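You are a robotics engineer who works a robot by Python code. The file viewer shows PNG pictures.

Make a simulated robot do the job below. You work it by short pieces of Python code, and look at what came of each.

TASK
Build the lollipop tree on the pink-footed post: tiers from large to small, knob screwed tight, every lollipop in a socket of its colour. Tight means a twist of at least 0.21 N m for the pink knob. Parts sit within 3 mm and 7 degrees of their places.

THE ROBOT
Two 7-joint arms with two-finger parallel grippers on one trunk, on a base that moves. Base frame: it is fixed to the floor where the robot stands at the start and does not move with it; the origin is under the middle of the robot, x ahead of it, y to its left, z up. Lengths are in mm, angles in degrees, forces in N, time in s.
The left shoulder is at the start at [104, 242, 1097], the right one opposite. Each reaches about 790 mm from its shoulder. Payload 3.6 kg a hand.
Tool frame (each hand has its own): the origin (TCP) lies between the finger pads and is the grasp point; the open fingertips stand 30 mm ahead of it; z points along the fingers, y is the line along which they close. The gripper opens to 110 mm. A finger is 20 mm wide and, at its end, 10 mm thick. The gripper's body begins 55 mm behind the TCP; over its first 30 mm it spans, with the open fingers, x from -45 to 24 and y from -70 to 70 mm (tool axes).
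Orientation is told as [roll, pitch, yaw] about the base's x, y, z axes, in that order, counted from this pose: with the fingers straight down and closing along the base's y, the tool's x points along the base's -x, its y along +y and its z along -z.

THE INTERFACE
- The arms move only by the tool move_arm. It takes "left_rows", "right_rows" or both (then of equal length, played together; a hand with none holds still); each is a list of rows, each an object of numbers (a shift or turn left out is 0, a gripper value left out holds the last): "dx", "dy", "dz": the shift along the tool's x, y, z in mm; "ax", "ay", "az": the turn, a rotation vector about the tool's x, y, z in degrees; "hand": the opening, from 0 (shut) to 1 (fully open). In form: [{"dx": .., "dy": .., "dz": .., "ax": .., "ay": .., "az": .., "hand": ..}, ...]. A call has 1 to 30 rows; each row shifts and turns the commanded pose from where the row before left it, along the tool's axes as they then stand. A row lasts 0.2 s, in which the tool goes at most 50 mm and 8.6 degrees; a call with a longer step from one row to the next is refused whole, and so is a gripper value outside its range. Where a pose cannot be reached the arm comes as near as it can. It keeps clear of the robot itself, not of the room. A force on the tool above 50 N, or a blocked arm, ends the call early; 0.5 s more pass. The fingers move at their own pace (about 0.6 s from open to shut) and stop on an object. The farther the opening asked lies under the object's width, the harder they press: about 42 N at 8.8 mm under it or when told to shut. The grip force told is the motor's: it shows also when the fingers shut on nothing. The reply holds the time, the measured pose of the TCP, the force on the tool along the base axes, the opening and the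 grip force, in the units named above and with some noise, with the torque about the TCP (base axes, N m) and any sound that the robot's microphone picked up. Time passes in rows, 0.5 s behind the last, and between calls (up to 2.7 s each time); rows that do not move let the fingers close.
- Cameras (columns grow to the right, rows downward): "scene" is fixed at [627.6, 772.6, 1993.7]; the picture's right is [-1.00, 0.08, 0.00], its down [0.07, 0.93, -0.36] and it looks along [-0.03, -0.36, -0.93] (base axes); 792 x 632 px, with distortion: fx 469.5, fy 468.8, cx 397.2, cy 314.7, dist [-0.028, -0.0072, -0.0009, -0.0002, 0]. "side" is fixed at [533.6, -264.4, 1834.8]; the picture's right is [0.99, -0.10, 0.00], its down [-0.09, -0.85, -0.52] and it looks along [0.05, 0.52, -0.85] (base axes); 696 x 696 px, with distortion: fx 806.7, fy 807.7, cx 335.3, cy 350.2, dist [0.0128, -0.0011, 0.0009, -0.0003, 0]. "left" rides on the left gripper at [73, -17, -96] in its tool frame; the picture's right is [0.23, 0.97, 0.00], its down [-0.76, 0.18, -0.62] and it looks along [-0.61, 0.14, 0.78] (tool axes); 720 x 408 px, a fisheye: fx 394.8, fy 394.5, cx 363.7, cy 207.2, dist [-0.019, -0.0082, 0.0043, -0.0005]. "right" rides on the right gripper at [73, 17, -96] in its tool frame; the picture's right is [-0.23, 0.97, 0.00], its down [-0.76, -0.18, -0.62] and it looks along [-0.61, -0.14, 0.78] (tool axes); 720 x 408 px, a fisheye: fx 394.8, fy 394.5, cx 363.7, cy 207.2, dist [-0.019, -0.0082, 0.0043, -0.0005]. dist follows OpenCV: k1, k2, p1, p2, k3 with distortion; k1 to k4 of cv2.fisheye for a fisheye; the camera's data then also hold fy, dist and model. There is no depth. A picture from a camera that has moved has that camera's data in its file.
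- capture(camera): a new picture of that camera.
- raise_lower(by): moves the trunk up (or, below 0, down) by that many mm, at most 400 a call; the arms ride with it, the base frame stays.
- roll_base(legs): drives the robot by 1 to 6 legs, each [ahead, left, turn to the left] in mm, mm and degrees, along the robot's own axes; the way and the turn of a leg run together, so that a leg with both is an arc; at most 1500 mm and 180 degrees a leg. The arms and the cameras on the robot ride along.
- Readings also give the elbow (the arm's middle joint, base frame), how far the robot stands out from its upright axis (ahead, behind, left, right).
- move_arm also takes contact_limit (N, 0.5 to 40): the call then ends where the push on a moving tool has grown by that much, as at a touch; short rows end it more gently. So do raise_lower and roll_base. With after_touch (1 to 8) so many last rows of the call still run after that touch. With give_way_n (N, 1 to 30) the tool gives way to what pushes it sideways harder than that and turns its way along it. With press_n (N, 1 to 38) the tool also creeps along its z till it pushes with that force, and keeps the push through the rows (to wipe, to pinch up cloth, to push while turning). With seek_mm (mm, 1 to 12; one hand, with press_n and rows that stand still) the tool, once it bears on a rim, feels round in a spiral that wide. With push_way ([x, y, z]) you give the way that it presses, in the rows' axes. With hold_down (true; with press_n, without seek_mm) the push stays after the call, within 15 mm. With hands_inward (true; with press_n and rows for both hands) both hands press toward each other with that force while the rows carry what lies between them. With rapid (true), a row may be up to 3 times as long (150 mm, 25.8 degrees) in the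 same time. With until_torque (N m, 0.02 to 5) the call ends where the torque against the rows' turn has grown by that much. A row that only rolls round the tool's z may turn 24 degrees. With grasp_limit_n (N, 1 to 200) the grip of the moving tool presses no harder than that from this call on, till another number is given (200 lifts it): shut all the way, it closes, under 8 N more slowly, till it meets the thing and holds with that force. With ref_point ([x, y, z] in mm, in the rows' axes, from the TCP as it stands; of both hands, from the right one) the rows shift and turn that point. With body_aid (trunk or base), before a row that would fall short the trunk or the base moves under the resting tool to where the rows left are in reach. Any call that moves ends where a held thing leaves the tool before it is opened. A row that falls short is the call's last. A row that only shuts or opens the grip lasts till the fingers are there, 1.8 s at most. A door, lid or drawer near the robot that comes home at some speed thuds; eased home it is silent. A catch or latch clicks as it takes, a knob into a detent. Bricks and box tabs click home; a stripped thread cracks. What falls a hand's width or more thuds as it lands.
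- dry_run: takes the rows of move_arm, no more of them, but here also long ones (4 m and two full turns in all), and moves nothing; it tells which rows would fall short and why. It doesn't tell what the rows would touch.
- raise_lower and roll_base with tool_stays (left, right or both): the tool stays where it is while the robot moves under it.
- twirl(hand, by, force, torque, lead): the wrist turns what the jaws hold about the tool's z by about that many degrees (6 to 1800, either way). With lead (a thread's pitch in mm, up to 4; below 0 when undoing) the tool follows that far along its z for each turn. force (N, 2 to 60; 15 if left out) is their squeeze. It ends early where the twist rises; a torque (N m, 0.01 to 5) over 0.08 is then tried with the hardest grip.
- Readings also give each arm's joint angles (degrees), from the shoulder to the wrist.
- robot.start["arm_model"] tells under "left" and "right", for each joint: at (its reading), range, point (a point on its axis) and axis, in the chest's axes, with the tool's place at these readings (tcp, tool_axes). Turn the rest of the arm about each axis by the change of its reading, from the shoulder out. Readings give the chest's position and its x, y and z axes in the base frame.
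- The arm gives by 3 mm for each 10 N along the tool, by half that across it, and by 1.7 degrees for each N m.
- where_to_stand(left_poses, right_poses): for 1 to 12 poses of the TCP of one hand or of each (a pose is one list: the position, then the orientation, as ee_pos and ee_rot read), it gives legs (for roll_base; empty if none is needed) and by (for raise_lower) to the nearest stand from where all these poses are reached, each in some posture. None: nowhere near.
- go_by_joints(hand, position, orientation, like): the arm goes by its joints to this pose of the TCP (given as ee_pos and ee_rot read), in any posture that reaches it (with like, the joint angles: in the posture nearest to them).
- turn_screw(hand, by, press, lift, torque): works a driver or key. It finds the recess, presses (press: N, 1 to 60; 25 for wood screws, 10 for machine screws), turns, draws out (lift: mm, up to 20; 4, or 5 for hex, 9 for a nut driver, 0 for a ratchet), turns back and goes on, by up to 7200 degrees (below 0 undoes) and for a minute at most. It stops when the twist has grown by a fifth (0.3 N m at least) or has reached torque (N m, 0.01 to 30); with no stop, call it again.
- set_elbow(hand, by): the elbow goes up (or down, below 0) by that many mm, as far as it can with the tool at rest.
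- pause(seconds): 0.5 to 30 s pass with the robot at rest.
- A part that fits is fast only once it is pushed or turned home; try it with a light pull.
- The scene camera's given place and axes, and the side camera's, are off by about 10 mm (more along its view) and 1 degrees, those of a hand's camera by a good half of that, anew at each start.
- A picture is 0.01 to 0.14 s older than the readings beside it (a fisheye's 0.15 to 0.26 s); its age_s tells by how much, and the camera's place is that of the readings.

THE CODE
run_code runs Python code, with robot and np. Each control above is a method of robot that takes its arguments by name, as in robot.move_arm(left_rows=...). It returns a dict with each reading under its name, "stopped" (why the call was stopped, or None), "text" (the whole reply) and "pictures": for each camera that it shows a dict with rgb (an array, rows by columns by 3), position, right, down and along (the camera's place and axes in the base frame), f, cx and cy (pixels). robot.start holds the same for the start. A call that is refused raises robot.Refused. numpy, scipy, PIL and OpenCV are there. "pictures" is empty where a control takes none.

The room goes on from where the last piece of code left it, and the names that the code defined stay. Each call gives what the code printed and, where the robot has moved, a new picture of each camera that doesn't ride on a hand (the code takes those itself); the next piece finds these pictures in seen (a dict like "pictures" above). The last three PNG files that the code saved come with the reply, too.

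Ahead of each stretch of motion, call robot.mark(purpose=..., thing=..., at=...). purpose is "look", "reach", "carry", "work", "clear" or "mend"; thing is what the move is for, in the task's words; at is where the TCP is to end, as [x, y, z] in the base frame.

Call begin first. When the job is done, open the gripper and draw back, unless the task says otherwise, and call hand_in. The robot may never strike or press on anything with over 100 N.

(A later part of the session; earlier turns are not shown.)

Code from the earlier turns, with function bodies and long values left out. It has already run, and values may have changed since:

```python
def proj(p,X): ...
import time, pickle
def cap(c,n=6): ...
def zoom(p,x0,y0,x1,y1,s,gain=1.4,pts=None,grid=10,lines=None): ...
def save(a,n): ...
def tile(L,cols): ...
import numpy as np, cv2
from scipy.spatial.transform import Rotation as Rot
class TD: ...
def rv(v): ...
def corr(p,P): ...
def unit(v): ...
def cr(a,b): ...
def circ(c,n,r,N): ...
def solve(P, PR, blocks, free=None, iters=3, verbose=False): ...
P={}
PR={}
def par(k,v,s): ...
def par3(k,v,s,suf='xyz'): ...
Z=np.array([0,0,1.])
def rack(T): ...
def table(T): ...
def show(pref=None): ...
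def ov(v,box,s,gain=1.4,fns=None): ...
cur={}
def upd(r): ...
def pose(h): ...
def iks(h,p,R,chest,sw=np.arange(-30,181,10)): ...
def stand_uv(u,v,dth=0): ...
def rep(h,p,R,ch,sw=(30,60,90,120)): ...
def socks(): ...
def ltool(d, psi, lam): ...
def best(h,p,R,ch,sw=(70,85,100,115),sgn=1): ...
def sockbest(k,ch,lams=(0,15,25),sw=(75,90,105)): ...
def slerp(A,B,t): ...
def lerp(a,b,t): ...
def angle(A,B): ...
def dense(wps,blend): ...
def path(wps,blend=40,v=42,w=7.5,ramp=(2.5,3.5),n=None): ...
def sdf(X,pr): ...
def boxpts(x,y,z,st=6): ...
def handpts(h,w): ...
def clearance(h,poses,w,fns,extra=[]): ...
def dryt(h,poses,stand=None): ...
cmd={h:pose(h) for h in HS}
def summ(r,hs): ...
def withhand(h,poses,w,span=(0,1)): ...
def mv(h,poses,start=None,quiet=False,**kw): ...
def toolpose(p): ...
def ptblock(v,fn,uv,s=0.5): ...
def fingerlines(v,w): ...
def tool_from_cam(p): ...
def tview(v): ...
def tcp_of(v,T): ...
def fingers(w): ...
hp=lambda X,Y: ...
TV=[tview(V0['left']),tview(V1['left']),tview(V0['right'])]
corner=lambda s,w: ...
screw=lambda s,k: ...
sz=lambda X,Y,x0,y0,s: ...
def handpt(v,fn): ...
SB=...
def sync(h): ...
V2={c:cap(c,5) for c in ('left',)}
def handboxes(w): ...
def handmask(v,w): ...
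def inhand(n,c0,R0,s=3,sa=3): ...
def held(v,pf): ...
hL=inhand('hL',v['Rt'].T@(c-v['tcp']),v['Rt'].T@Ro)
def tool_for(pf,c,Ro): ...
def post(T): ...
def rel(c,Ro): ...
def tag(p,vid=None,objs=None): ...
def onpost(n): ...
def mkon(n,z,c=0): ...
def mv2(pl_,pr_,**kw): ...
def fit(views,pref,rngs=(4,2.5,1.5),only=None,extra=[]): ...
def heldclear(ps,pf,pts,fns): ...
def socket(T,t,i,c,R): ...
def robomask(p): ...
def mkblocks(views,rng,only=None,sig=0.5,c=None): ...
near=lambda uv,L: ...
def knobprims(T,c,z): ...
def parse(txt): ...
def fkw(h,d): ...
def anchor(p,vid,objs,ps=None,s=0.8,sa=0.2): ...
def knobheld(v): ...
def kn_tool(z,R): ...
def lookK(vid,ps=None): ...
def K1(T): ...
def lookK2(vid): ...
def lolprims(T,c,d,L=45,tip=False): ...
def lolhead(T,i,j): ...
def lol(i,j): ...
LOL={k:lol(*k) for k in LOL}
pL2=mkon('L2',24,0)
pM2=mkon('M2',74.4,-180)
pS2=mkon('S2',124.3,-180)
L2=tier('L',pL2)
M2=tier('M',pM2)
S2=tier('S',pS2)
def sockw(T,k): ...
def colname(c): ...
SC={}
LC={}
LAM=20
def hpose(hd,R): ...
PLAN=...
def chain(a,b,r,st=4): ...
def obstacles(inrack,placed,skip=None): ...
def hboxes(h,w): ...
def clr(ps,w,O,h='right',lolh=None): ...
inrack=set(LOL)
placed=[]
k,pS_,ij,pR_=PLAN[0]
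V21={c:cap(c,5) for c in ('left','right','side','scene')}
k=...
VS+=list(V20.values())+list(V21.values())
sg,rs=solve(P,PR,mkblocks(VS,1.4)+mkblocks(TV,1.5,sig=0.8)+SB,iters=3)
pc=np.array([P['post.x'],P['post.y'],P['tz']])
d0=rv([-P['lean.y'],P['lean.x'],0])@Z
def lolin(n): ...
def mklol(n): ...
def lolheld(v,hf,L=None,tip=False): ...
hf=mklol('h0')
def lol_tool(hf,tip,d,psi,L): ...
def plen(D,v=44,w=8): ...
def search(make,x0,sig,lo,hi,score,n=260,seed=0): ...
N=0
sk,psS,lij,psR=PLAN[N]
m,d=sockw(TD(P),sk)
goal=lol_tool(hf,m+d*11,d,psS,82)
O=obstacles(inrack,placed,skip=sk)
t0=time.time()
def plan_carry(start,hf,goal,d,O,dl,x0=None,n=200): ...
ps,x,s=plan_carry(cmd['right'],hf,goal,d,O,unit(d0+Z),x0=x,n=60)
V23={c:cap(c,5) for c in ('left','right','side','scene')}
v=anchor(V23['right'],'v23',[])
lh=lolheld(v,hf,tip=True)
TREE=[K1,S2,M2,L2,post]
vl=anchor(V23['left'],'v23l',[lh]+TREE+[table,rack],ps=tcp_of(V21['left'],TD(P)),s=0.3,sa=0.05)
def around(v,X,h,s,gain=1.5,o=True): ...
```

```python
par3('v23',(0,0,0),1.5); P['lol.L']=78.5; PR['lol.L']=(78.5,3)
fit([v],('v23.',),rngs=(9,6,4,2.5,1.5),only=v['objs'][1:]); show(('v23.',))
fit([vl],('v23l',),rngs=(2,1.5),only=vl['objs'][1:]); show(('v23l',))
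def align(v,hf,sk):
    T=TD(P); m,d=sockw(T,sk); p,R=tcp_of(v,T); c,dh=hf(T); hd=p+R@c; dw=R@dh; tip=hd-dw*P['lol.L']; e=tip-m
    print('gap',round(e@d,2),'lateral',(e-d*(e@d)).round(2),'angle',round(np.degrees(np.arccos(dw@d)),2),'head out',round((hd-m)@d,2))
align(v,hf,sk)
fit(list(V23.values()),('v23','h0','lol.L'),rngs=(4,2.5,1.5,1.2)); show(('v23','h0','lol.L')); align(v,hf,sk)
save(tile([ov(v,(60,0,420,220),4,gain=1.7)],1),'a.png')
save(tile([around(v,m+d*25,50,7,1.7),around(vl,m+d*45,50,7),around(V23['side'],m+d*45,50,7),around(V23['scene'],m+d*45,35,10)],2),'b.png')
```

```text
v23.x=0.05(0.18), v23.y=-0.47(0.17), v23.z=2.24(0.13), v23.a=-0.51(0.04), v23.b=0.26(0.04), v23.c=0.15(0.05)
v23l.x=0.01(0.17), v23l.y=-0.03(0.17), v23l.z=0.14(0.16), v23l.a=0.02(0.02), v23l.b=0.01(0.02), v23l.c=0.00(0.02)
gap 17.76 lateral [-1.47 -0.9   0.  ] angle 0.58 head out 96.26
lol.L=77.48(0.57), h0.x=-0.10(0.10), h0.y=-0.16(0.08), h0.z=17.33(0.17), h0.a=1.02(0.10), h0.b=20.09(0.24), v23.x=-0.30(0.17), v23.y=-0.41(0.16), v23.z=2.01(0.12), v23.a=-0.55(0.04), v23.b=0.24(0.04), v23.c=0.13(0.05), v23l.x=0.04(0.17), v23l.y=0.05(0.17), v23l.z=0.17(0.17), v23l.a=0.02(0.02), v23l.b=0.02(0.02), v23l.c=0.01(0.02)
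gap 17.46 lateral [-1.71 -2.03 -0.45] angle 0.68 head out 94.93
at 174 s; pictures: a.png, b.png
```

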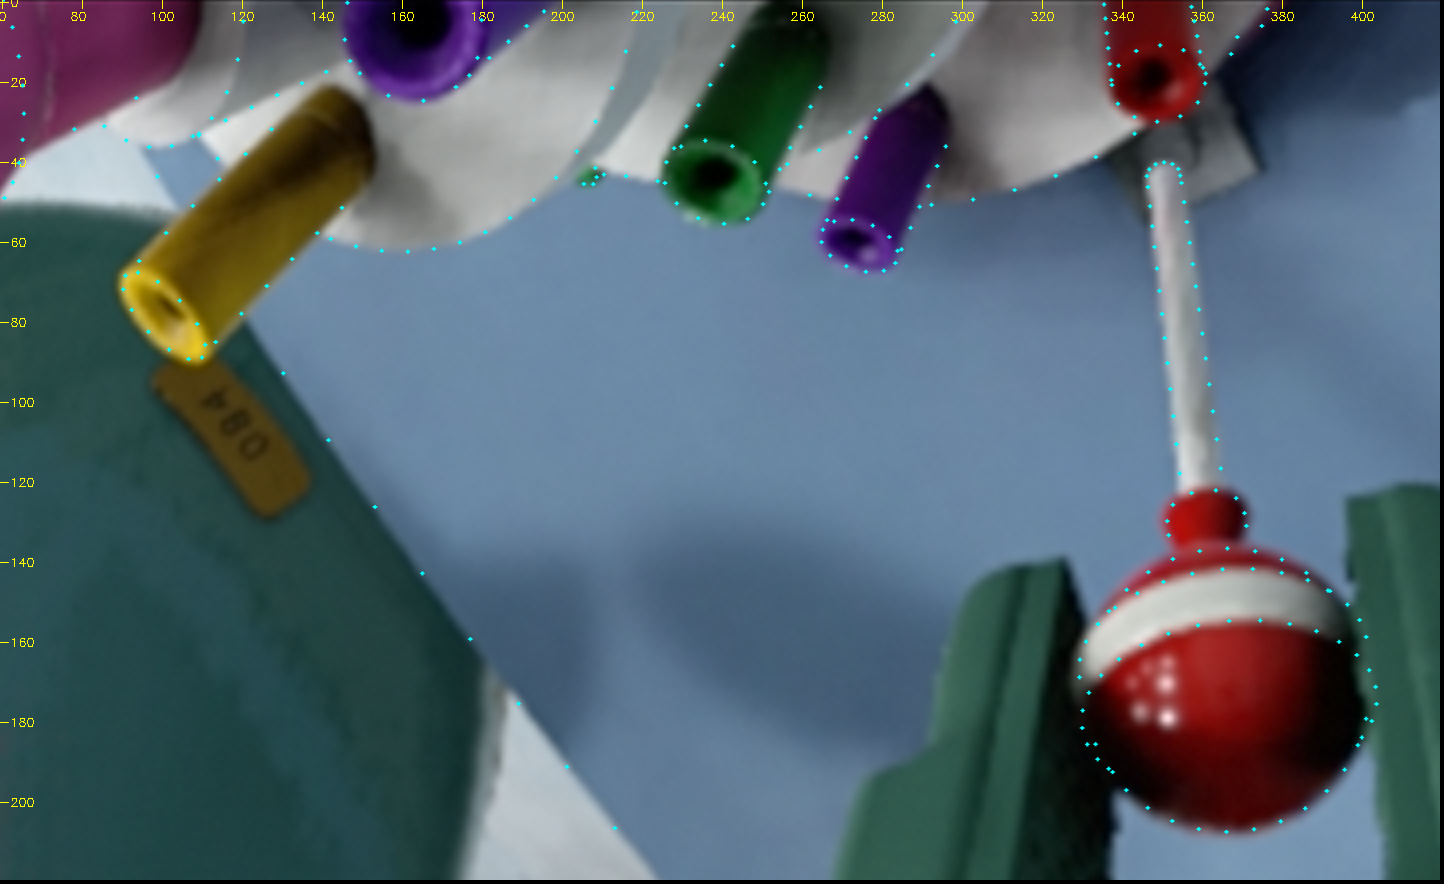

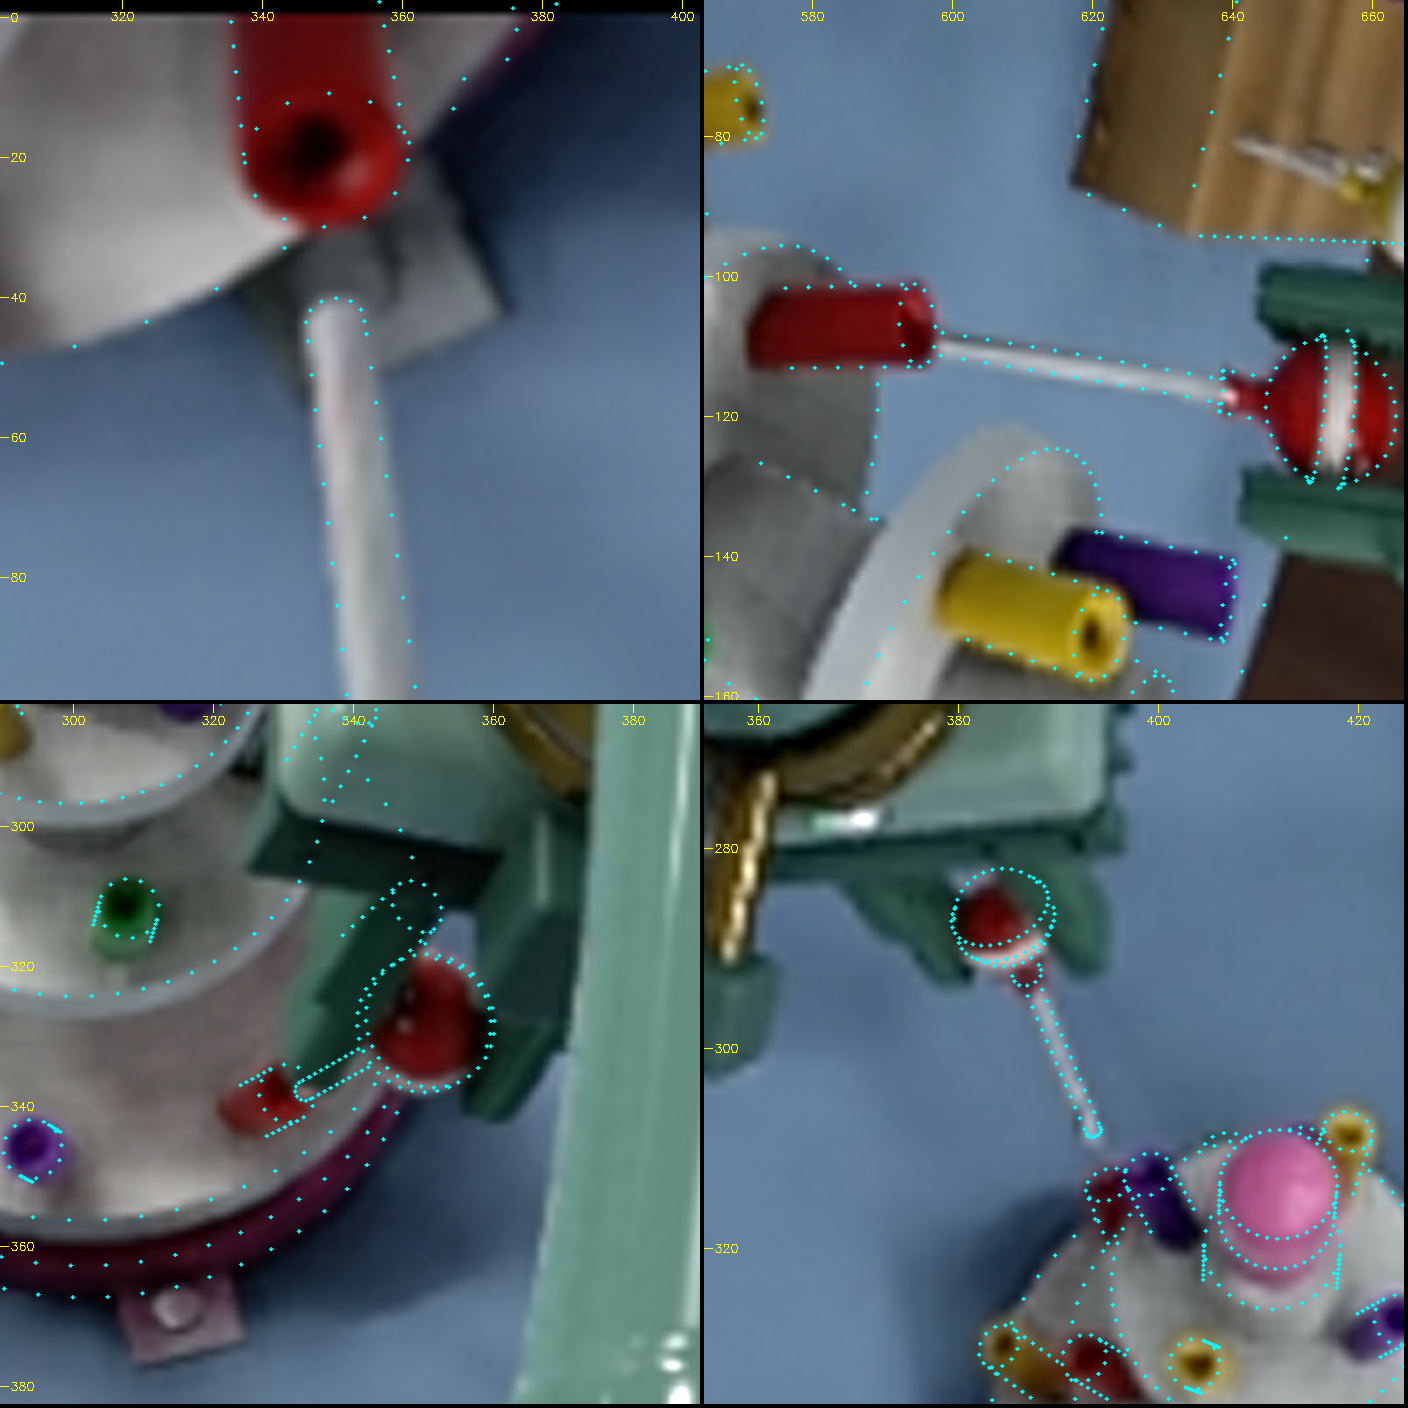

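```python
def dpose(a,b): return (a[0]-b[0]).round(2),np.degrees(Rot.from_matrix(a[1]@b[1].T).as_rotvec()).round(2)
print('read-fit',dpose(v['read'],tcp_of(v,TD(P))),'ee-fit',dpose(pose('right'),tcp_of(v,TD(P))))
x=V21['right']; print('v21 read-fit',dpose(x['read'],tcp_of(x,TD(P))))
def readprior(v,s=0.9,sa=0.17):
    def f(T):
        p,R=tcp_of(v,T); dR=R@v['read'][1].T
        return np.r_[(p-v['read'][0])/s,np.degrees([dR[2,1],dR[0,2],dR[1,0]])/sa]
    return (f,1,2.5)
VS+=list(V23.values())
def BA(rng=1.4,iters=3):
    global sg,pc
    sg,rs=solve(P,PR,mkblocks(VS,rng)+mkblocks(TV,1.4,sig=0.8)+SB+[readprior(x) for x in VS if 'read' in x and x['id']!='v20'],iters=iters)
    pc=np.array([P['post.x'],P['post.y'],P['tz']])
BA(); show(('right','v21.','v23.','h0','lol.L','L2','L.','tz')); align(v,hf,sk)
print('read-fit',dpose(v['read'],tcp_of(v,TD(P))))
```

```text
read-fit (array([-1.15,  0.79, -1.73]), array([ 0.38, -0.03, -0.28])) ee-fit (array([-0.83,  0.99, -1.82]), array([ 0.51, -0.04, -0.02]))
v21 read-fit (array([-1.42, -0.82,  1.16]), array([-0.04, -0.18, -0.13]))
right.x=-0.95(0.13), right.y=-0.84(0.21), right.z=2.03(0.26), right.a=0.01(0.06), right.b=-0.45(0.05), right.c=0.08(0.05), tz=818.39(0.29), L.R=70.09(0.03), L.H=50.81(0.13), L.rt=68.35(0.03), L.ph=22.50(0.05), L.tilt=28.31(0.10), L.zt=32.19(0.10), L2.x=0.40(0.06), L2.y=0.17(0.08), L2.z=24.02(0.11), L2.a=0.10(0.08), L2.b=0.14(0.07), L2.c=0.23(0.19), lol.L=77.45(0.56), v21.x=0.94(0.29), v21.y=-0.49(0.33), v21.z=-0.58(0.24), v21.a=0.12(0.06), v21.b=0.27(0.05), v21.c=-0.05(0.06), h0.x=0.01(0.19), h0.y=-0.15(0.09), h0.z=16.96(0.32), h0.a=1.02(0.10), h0.b=20.00(0.24), v23.x=-0.48(0.25), v23.y=-0.80(0.29), v23.z=1.84(0.21), v23.a=-0.47(0.07), v23.b=0.22(0.06), v23.c=0.00(0.07)
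gap 17.48 lateral [-1.61 -2.03 -0.48] angle 0.73 head out 94.92
read-fit (array([-0.85,  0.94, -1.45]), array([ 0.3 , -0.02, -0.15]))
at 174 s; pictures: none, as the robot has not moved
```

```python
cmd['right']=tcp_of(v,TD(P)); m,d=sockw(TD(P),sk); Lk=P['lol.L']
gaps=[13,8,4,1,-2,-6,-10,-14,-17,-19,-21,-23,-25,-27,-29,-31]
ps=[lol_tool(hf,m+d*g_,d,psS,Lk) for g_ in gaps]
r=mv('right',ps,contact_limit=6)
def lookin(vid):
    V={c:cap(c,4) for c in ('left','right','scene')}
    v=anchor(V['right'],vid,[],ps=tool_from_cam(V['right']),s=1.5,sa=0.3); lh=lolheld(v,hf,50)
    v['objs']=[lh]+TREE+[table,rack]
    vl=anchor(V['left'],vid+'l',[lh]+TREE+[table,rack],ps=tcp_of(V21['left'],TD(P)),s=0.3,sa=0.05); tag(V['scene'],None,[lh]+TREE)
    fit([v],(vid+'.',),rngs=(9,6,4,2.5,1.5),only=v['objs'][1:]); align(v,hf,sk); return V
V24=lookin('v24'); v=V24['right']; vl=V24['left']
save(ov(v,(60,0,480,230),3.4,gain=1.7),'a.png')
save(tile([around(vl,m+d*25,50,7),around(V24['scene'],m+d*25,35,10)],2),'b.png')
```

```text
t=177.0 stopped=stopped in row 13 (right hand): the force on the tool changed by as much as was asked; the commanded pose now lies on the row's line, as far along as the tool got | right p=[615.6, 312.6, 939.1] r=[-17.2, 2.1, -97.5] F=[1.5, -1.8, 2.2] M=[-0.04, -0.08, -0.01] w=23.4 gf=18.6 q=[102, 36, -82, 99, -113, 118, -40] | {"right joints allow a turn about the tool's z of": [240.0, -130.0], 'stopped in row 13 (right hand)': "the force on the tool changed by as much as was asked; the commanded pose now lies on the row's line, as far along as the tool got"} | err [ 1.4 -3.8  7.7] [ 0.14 -0.25 -0.13]
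gap -23.83 lateral [0.29 1.52 0.62] angle 0.21 head out 53.62
at 177 s; pictures: scene, side, a.png, b.png
```

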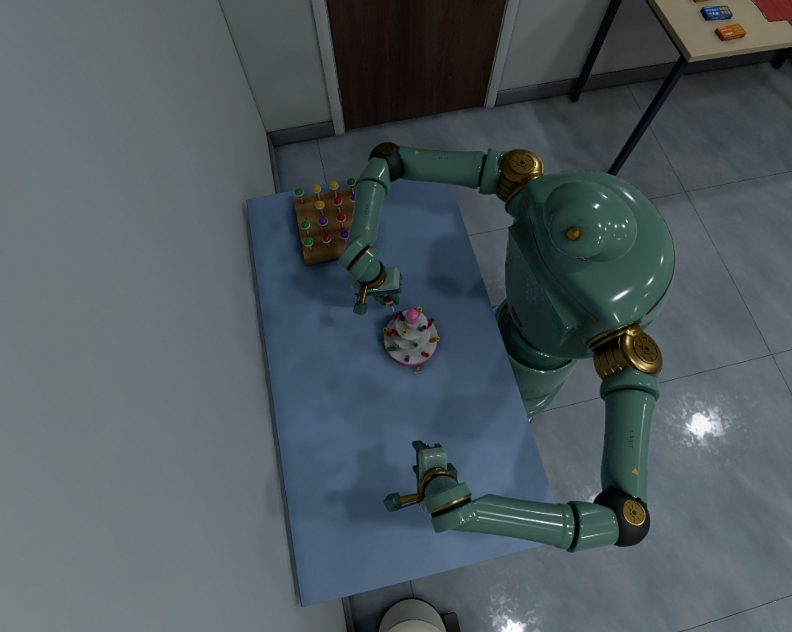

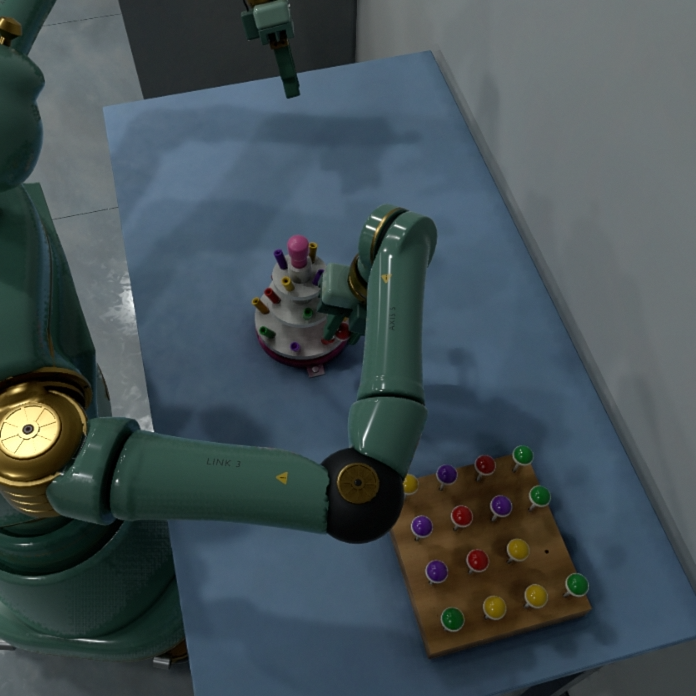

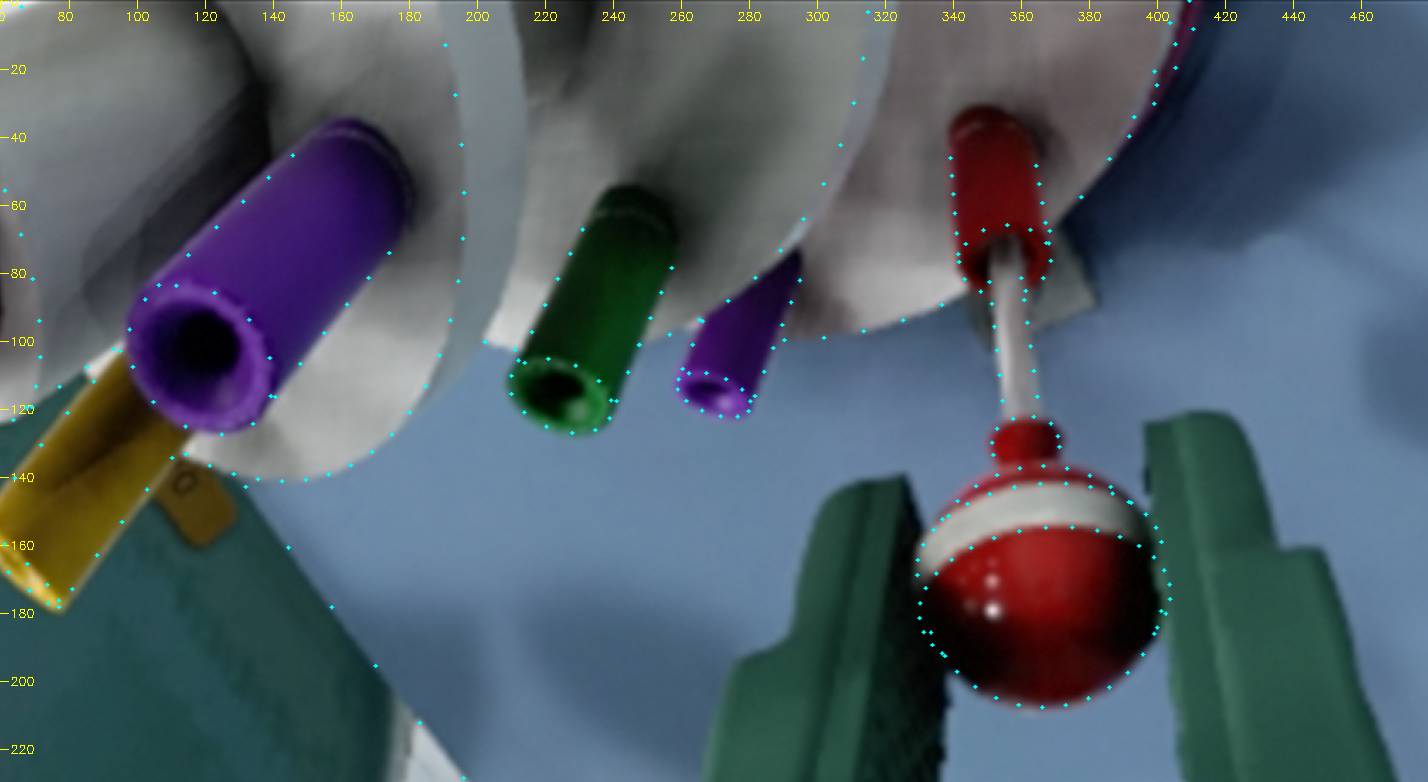

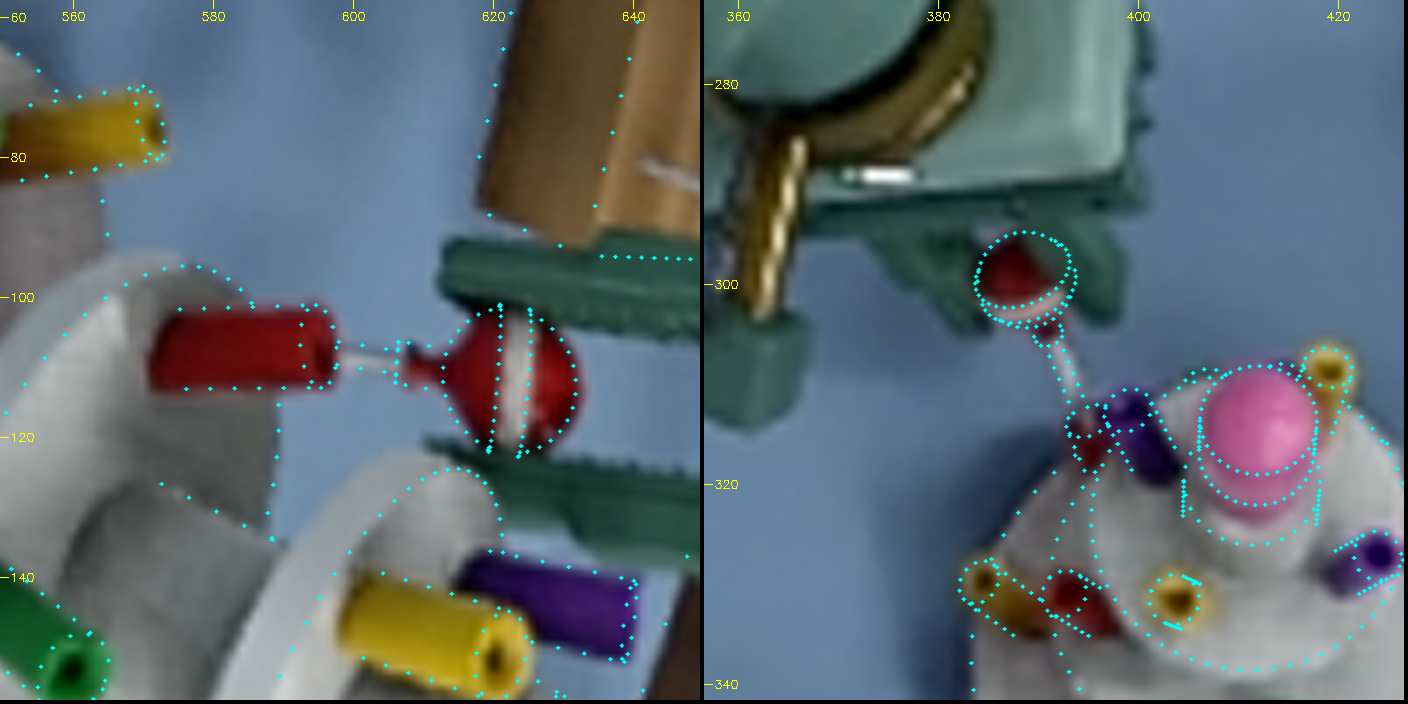

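```python
robot.mark(purpose='work',thing='red lollipop',at=np.round(cur['right_ee_pos']).tolist())
dh=hf(TD(P))[1]
r=robot.move_arm(right_rows=[{}]*5,press_n=12,push_way=(-dh).round(4).tolist()); upd(r); print(summ(r,['right']))
V25=lookin('v25'); v=V25['right']; vl=V25['left']
save(tile([ov(v,(300,20,420,220),4,gain=1.7),around(vl,m+d*25,50,8),zoom(np.abs(V25['left']['rgb']-V24['left']['rgb'])*3,560,70,660,170,8)],3),'a.png')
```

```text
t=178.2 stopped=None | right p=[615.4, 312.6, 939.1] r=[-17.2, 2.2, -97.5] F=[2.6, -4.4, 9.5] M=[-0.08, -0.03, 0.03] w=23.4 gf=19.0 q=[102, 36, -82, 99, -113, 118, -40] | {'left_mean force': [-0.06, 0.0, 0.09], 'right_mean force': [3.02, -3.91, 8.32], "right joints allow a turn about the tool's z of": [240.0, -130.0]}
gap -23.83 lateral [0.27 1.66 0.69] angle 0.36 head out 53.62
at 178 s; pictures: scene, side
```

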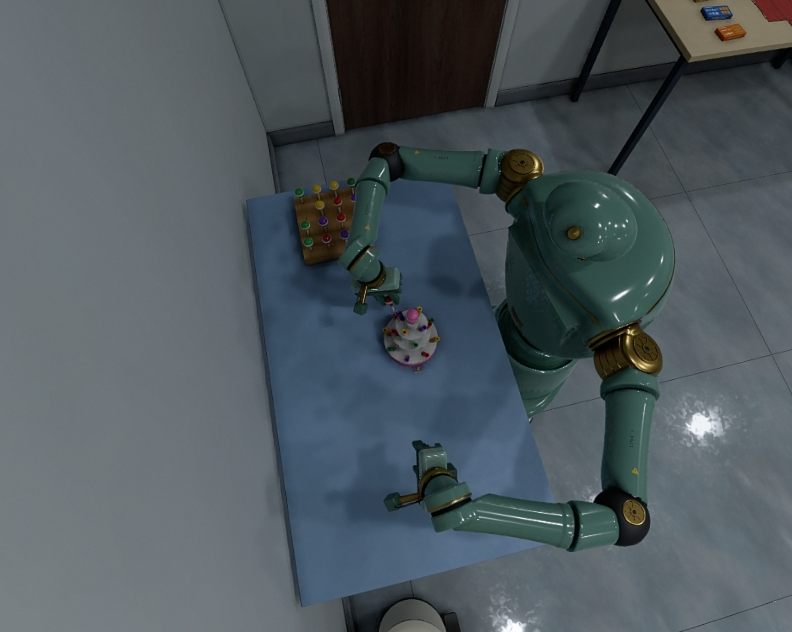

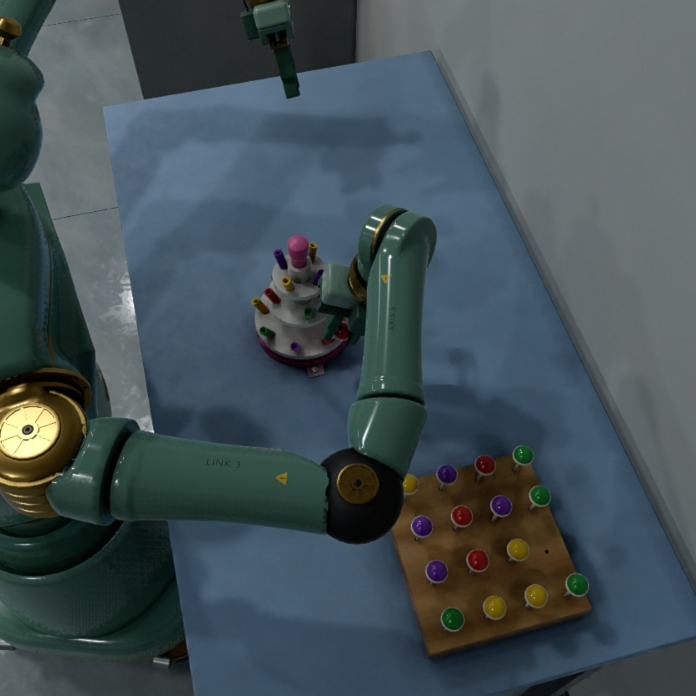

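```python
st_=lambda a:dict(dx=float(dh[0]*a),dy=float(dh[1]*a),dz=float(dh[2]*a))
r=robot.move_arm(right_rows=[st_(2.5),st_(2.0),{},{},{}]); upd(r); print(summ(r,['right']))
V26=lookin('v26')
```

```text
t=179.7 stopped=None | right p=[614.4, 313.2, 938.5] r=[-17.2, 2.3, -97.4] F=[0.7, 0.1, 1.0] M=[0.05, -0.03, -0.03] w=23.4 gf=18.6 q=[102, 36, -82, 99, -113, 117, -40] | {'left_mean force': [-0.01, 0.03, 0.11], 'right_mean force': [1.09, -0.28, 1.09], "right joints allow a turn about the tool's z of": [240.0, -130.0]}
gap -23.73 lateral [-0.23  1.17  0.61] angle 0.33 head out 53.72
at 180 s; pictures: scene, side
```

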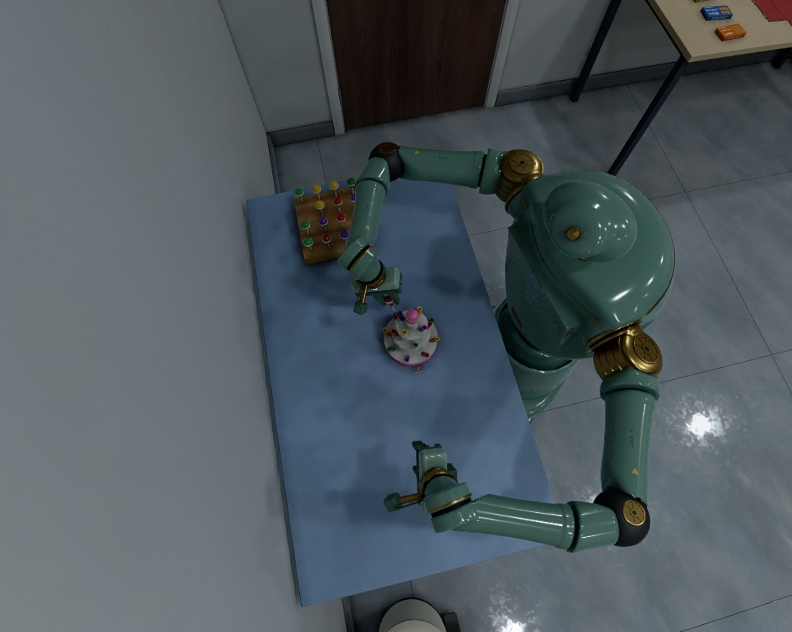

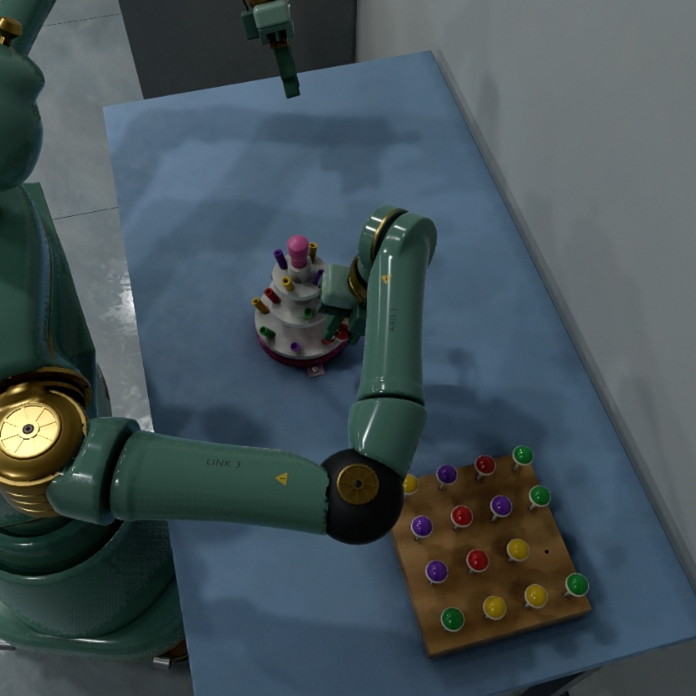

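```python
r=robot.move_arm(right_rows=[st_(2.0),{},{},{}]); upd(r); print(summ(r,['right']))
V27=lookin('v27')
```

```text
t=180.6 stopped=None | right p=[616.5, 312.7, 940.9] r=[-17.3, 2.3, -97.3] F=[0.9, 0.3, -0.2] M=[0.0, 0.03, -0.04] w=23.4 gf=19.3 q=[102, 37, -82, 99, -113, 118, -41] | {'left_mean force': [-0.19, 0.08, -0.1], 'right_mean force': [-0.19, 0.33, 0.01], "right joints allow a turn about the tool's z of": [240.0, -130.0]}
gap -21.82 lateral [-0.34  0.74  0.44] angle 0.25 head out 55.63
at 181 s; pictures: scene, side
```

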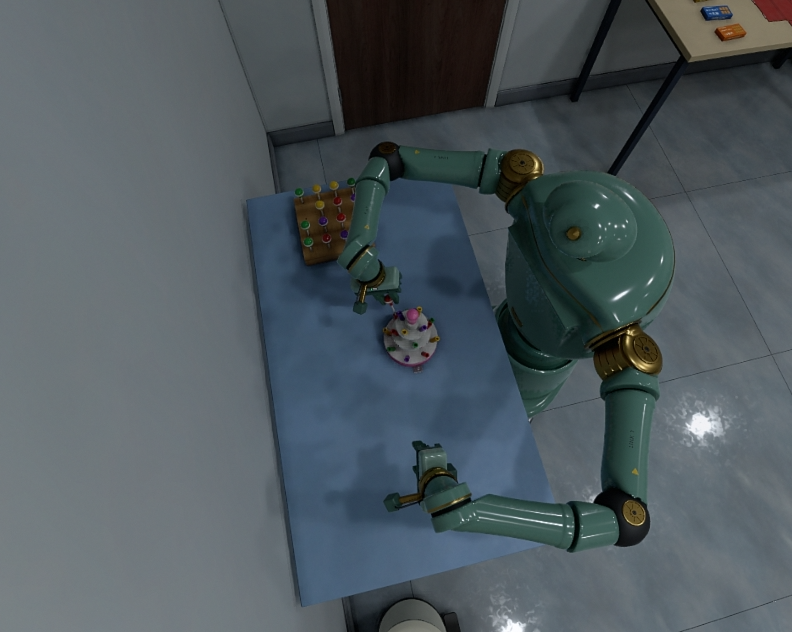

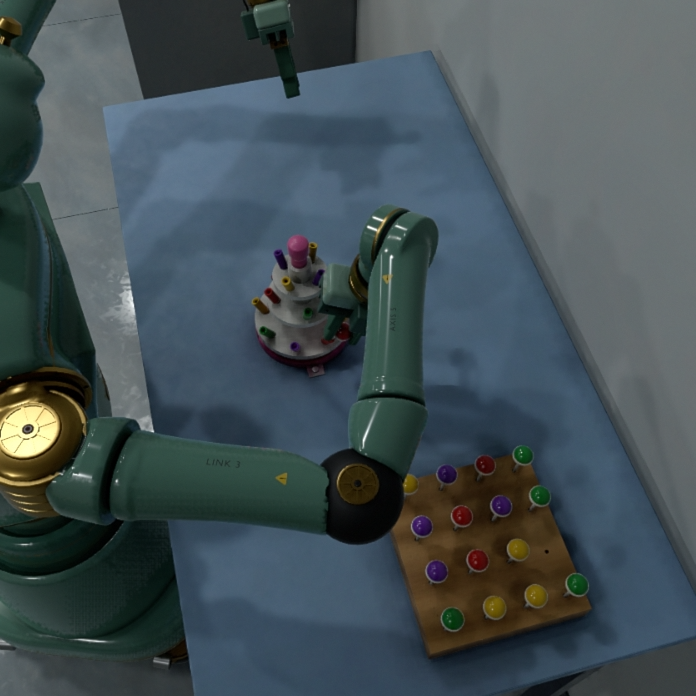

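```python
def rings(v,pose_,t,i,ss):
    T=TD(P); m_,d_=socket(T,t,i,*pose_(T)); q=corr(v,P); L=[]
    for s_ in ss:
        X,_=circ(m_-d_*s_,d_,6.0,60); w=unit(q['position']-m_); k=((X-(m_-d_*s_))@w)>0.5; L.append(proj(q,X[k]))
    return np.vstack(L),proj(q,m_-d_*18)[0]
out=[]
for x,ps_,t,i in [(V24['right'],pS2,'S',0),(V24['right'],pM2,'M',0),(V24['right'],pL2,'L',4),(V2['left'],held(V2['left'],hL),'L',6),(V2['left'],held(V2['left'],hL),'L',7),(V2['left'],held(V2['left'],hL),'L',5)]:
    pts,(u,w)=rings(x,ps_,t,i,[24]); out.append(zoom(x,u-35,w-35,u+35,w+35,7,gain=2.2,pts=pts[::3],grid=0))
save(tile(out,3),'c.png')
```

```text
at 181 s; pictures: c.png
```

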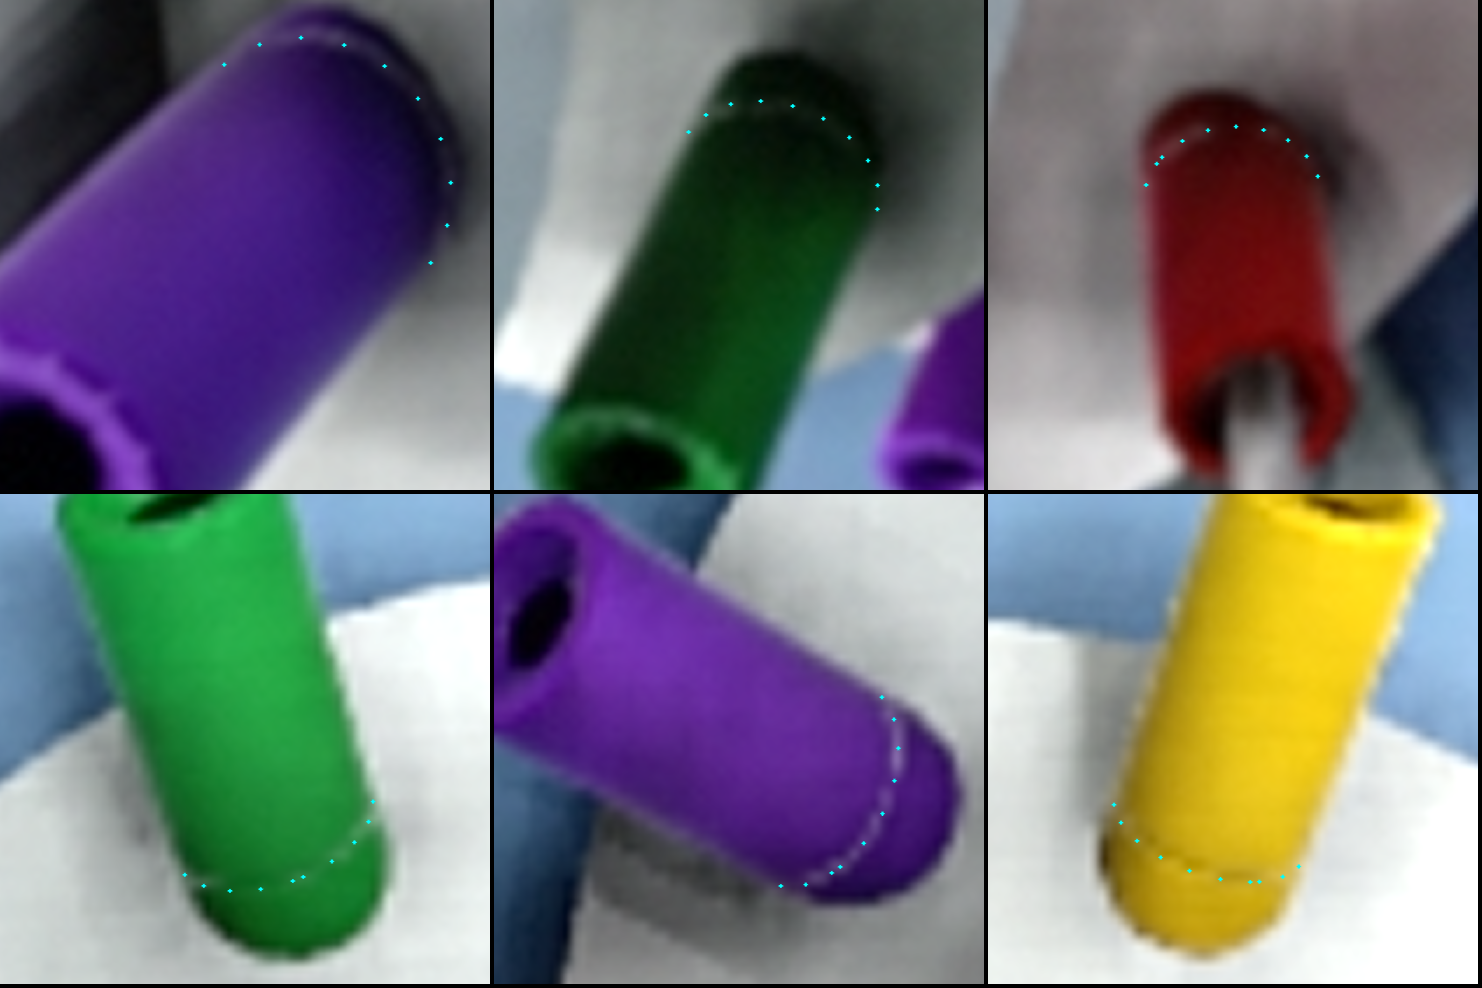

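```python
P['lol.L']=77.7; PR['lol.L']=(77.7,0.1); OUT=53.7
def plan_reach(start,goal,dret,O,n=160):
    def make(x):
        h1,ap,f,vx,vy,vz=x; a=(start[0]+dret*h1,start[1]); b=(goal[0]+d0*ap,goal[1])
        via=(a[0]+(b[0]-a[0])*f+[vx,vy,vz],slerp(a[1],b[1],f))
        return [start,a,via,b,goal],[(h1-24,300),(300,300),(300,ap-4)]
    def score(wps,bl):
        D=dense(wps,bl)[::4]; c=clr(D,35,O)[:,0]; s=np.array([np.linalg.norm(x[0]-start[0]) for x in D]); e=np.array([np.linalg.norm(x[0]-goal[0]) for x in D])
        need=np.minimum(25,np.minimum(c[0]-0.6+0.35*np.maximum(0,s-26),c[-1]-1+0.15*e))
        turn=np.diff([x[0] for x in D],axis=0); ln=np.linalg.norm(turn,axis=1); u=turn/(ln[:,None]+1e-9); cv=(np.linalg.norm(np.diff(u,axis=0),axis=1)**2/(ln[1:]+ln[:-1]+2)).sum()
        return plen(D)+2*np.maximum(0,need-c).max()+25*cv
    x,s=search(make,[60,25,0.5,0,0,30],[15,12,0.12,35,35,30],[42,14,0.25,-200,-200,-30],[140,80,0.8,200,200,200],score,n=n)
    wps,bl=make(x); ps=path(wps,bl,v=44,w=8,ramp=(3.5,4.5))
    return ps+[ps[-1]]*2,x,s
NAME={'R':'red','G':'green','Y':'yellow','P':'purple'}
def placedlol(k):
    n=f'q{k[0]}{k[1]}'
    if n+'.s' not in P: par(n+'.s',OUT,3); par3(n,(0,0,0),2.5,'abc')
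    def fn(T):
        m,d=sockw(T,k); dd=rv(T.v(n,'abc'))@d; tip=m-d*12
        return lolprims(T,tip+dd*(T[n+'.s']+12),dd,50)
    return fn
PL={}
def bestpsi(ij,psi):
    O=obstacles(inrack-{ij},[]); T=TD(P); b=None
    for dp in (0,-5,5,-10,10):
        c=clr([hpose(lolhead(T,*ij)+d0*L_,ltool(d0,psi+dp,LAM)) for L_ in (0,8,16)],35,O)[:,0].min(); s=min(c,8)-0.1*abs(dp)
        if b is None or s>b[0]: b=(s,psi+dp,c)
    return b[1],b[2]
def prep_reach(n):
    global RE
    k,ps_,ij,pr_=PLAN[n]; pr_,c=bestpsi(ij,pr_); PLAN[n]=(k,ps_,ij,pr_)
    g=hpose(lolhead(TD(P),*ij),ltool(d0,pr_,LAM)); pre=(g[0]+d0*40,g[1]); st=cmd['right']; dprev=sockw(TD(P),PLAN[n-1][0])[1]
    O=obstacles(inrack,placed); ps,x,s=plan_reach(st,pre,unit(dprev-st[1][:,2]),O)
    c2=clr(ps,35,O)[:,0]; txt=dryt('right',ps+[g,(g[0]+Z*100,g[1])])
    print('reach',n,ij,'psi',pr_,'grip clearance',round(c,1),'rows',len(ps),x.round(),c2.round().astype(int).tolist(),txt)
    RE=(ps,g); return txt.startswith('every') and c2.min()>3
def do_reach(n):
    ps,g=RE; k,ps_,ij,pr_=PLAN[n]; p,R=cmd['right']
    robot.mark(purpose='clear',thing=NAME[SC[PLAN[n-1][0]]]+' lollipop',at=np.round(ps[3][0]).tolist())
    r=mv('right',[(p,R,35/110)],quiet=True); print('opened',r['right_gripper_width'],r['stopped'])
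    robot.mark(purpose='reach',thing=NAME[LC[ij]]+' lollipop',at=g[0].round().tolist())
    return mv('right',ps)
def look_rack(vid):
    v=anchor(cap('right',4),vid,[rack,table]+[LOL[x] for x in inrack],s=1.5,sa=0.3)
    fit([v],(vid+'.',),rngs=(9,6,4,2.5,1.5),extra=[readprior(v)]); pf=tcp_of(v,TD(P))
    print(vid,'fit-cmd',dpose(pf,cmd['right']),'read-fit',dpose(v['read'],pf)); return v
p,R=tcp_of(V27['right'],TD(P)); cmd['right']=(p,R)
robot.mark(purpose='work',thing='red lollipop',at=(p-d*2).round().tolist())
r=mv('right',[(p-d*2.6,R)]); cmd['right']=(p-d*2.4,R)
placed.append(sk); PL[sk]=placedlol(sk)
if prep_reach(1):
    r=do_reach(1)
    va=look_rack('v28'); r=robot.pause(seconds=0.5); upd(r); v=look_rack('v29')
    vl=anchor(cap('left',4),'v29l',TREE+[table,rack]+list(PL.values()),ps=tcp_of(V21['left'],TD(P)),s=0.5,sa=0.08); vs=tag(cap('side',3),None,TREE+list(PL.values()))
    fit([vl],('v29l',),rngs=(3,1.5),only=TREE+[table,rack]); fit([vl,vs],('q',),rngs=(3,2,1.5),only=list(PL.values())); show(('q',))
    save(ov(v,(0,0,720,408),2,gain=1.7),'a.png'); save(tile([around(vl,m+d*25,50,7),around(vs,m+d*25,50,7)],2),'b.png')
```

```text
t=181.1 stopped=None | right p=[616.0, 311.4, 939.6] r=[-17.3, 2.3, -97.3] F=[0.0, -0.9, 1.1] M=[-0.04, 0.03, 0.0] w=23.4 gf=18.4 q=[102, 37, -82, 99, -113, 117, -41] | {"right joints allow a turn about the tool's z of": [240.0, -130.0]} | err [ 0.4 -2.7  2.2] [ 0.05 -0.16 -0.2 ]
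reach 1 (2, 2) psi -125 grip clearance 8.6 rows 15 [42. 33.  0.  8.  8. 50.] [4, 7, 23, 52, 86, 101, 84, 65, 56, 44, 30, 20, 16, 16, 16] every row is in reach
opened 35.3 None
t=184.8 stopped=None | right p=[779.3, 60.0, 958.8] r=[-2.2, -20.0, -124.4] F=[-0.1, -0.4, 0.2] M=[0.0, 0.0, 0.01] w=35.3 gf=0.0 q=[122, 45, -114, 65, -128, 132, -70] | {'left_mean force': [-0.15, 0.21, -0.19], 'right_mean force': [0.06, 0.41, 0.01], "right joints allow a turn about the tool's z of": [260.0, -110.0]} | err [-2.  -4.   1.1] [ 0.3   0.08 -0.16]
v28 fit-cmd (array([ 0.69, -1.94, -0.57]), array([ 0.07,  0.21, -0.1 ])) read-fit (array([-1.69,  0.58,  1.37]), array([ 0.08, -0.13, -0.01]))
v29 fit-cmd (array([ 0.42, -1.62, -0.35]), array([ 0.11,  0.12, -0.04])) read-fit (array([-1.36,  0.44,  1.39]), array([ 0.06, -0.06, -0.04]))
qL4.s=54.50(0.09), qL4.a=0.90(0.65), qL4.b=0.93(1.04), qL4.c=0.18(2.19)
at 185 s; pictures: scene, side, a.png, b.png
```

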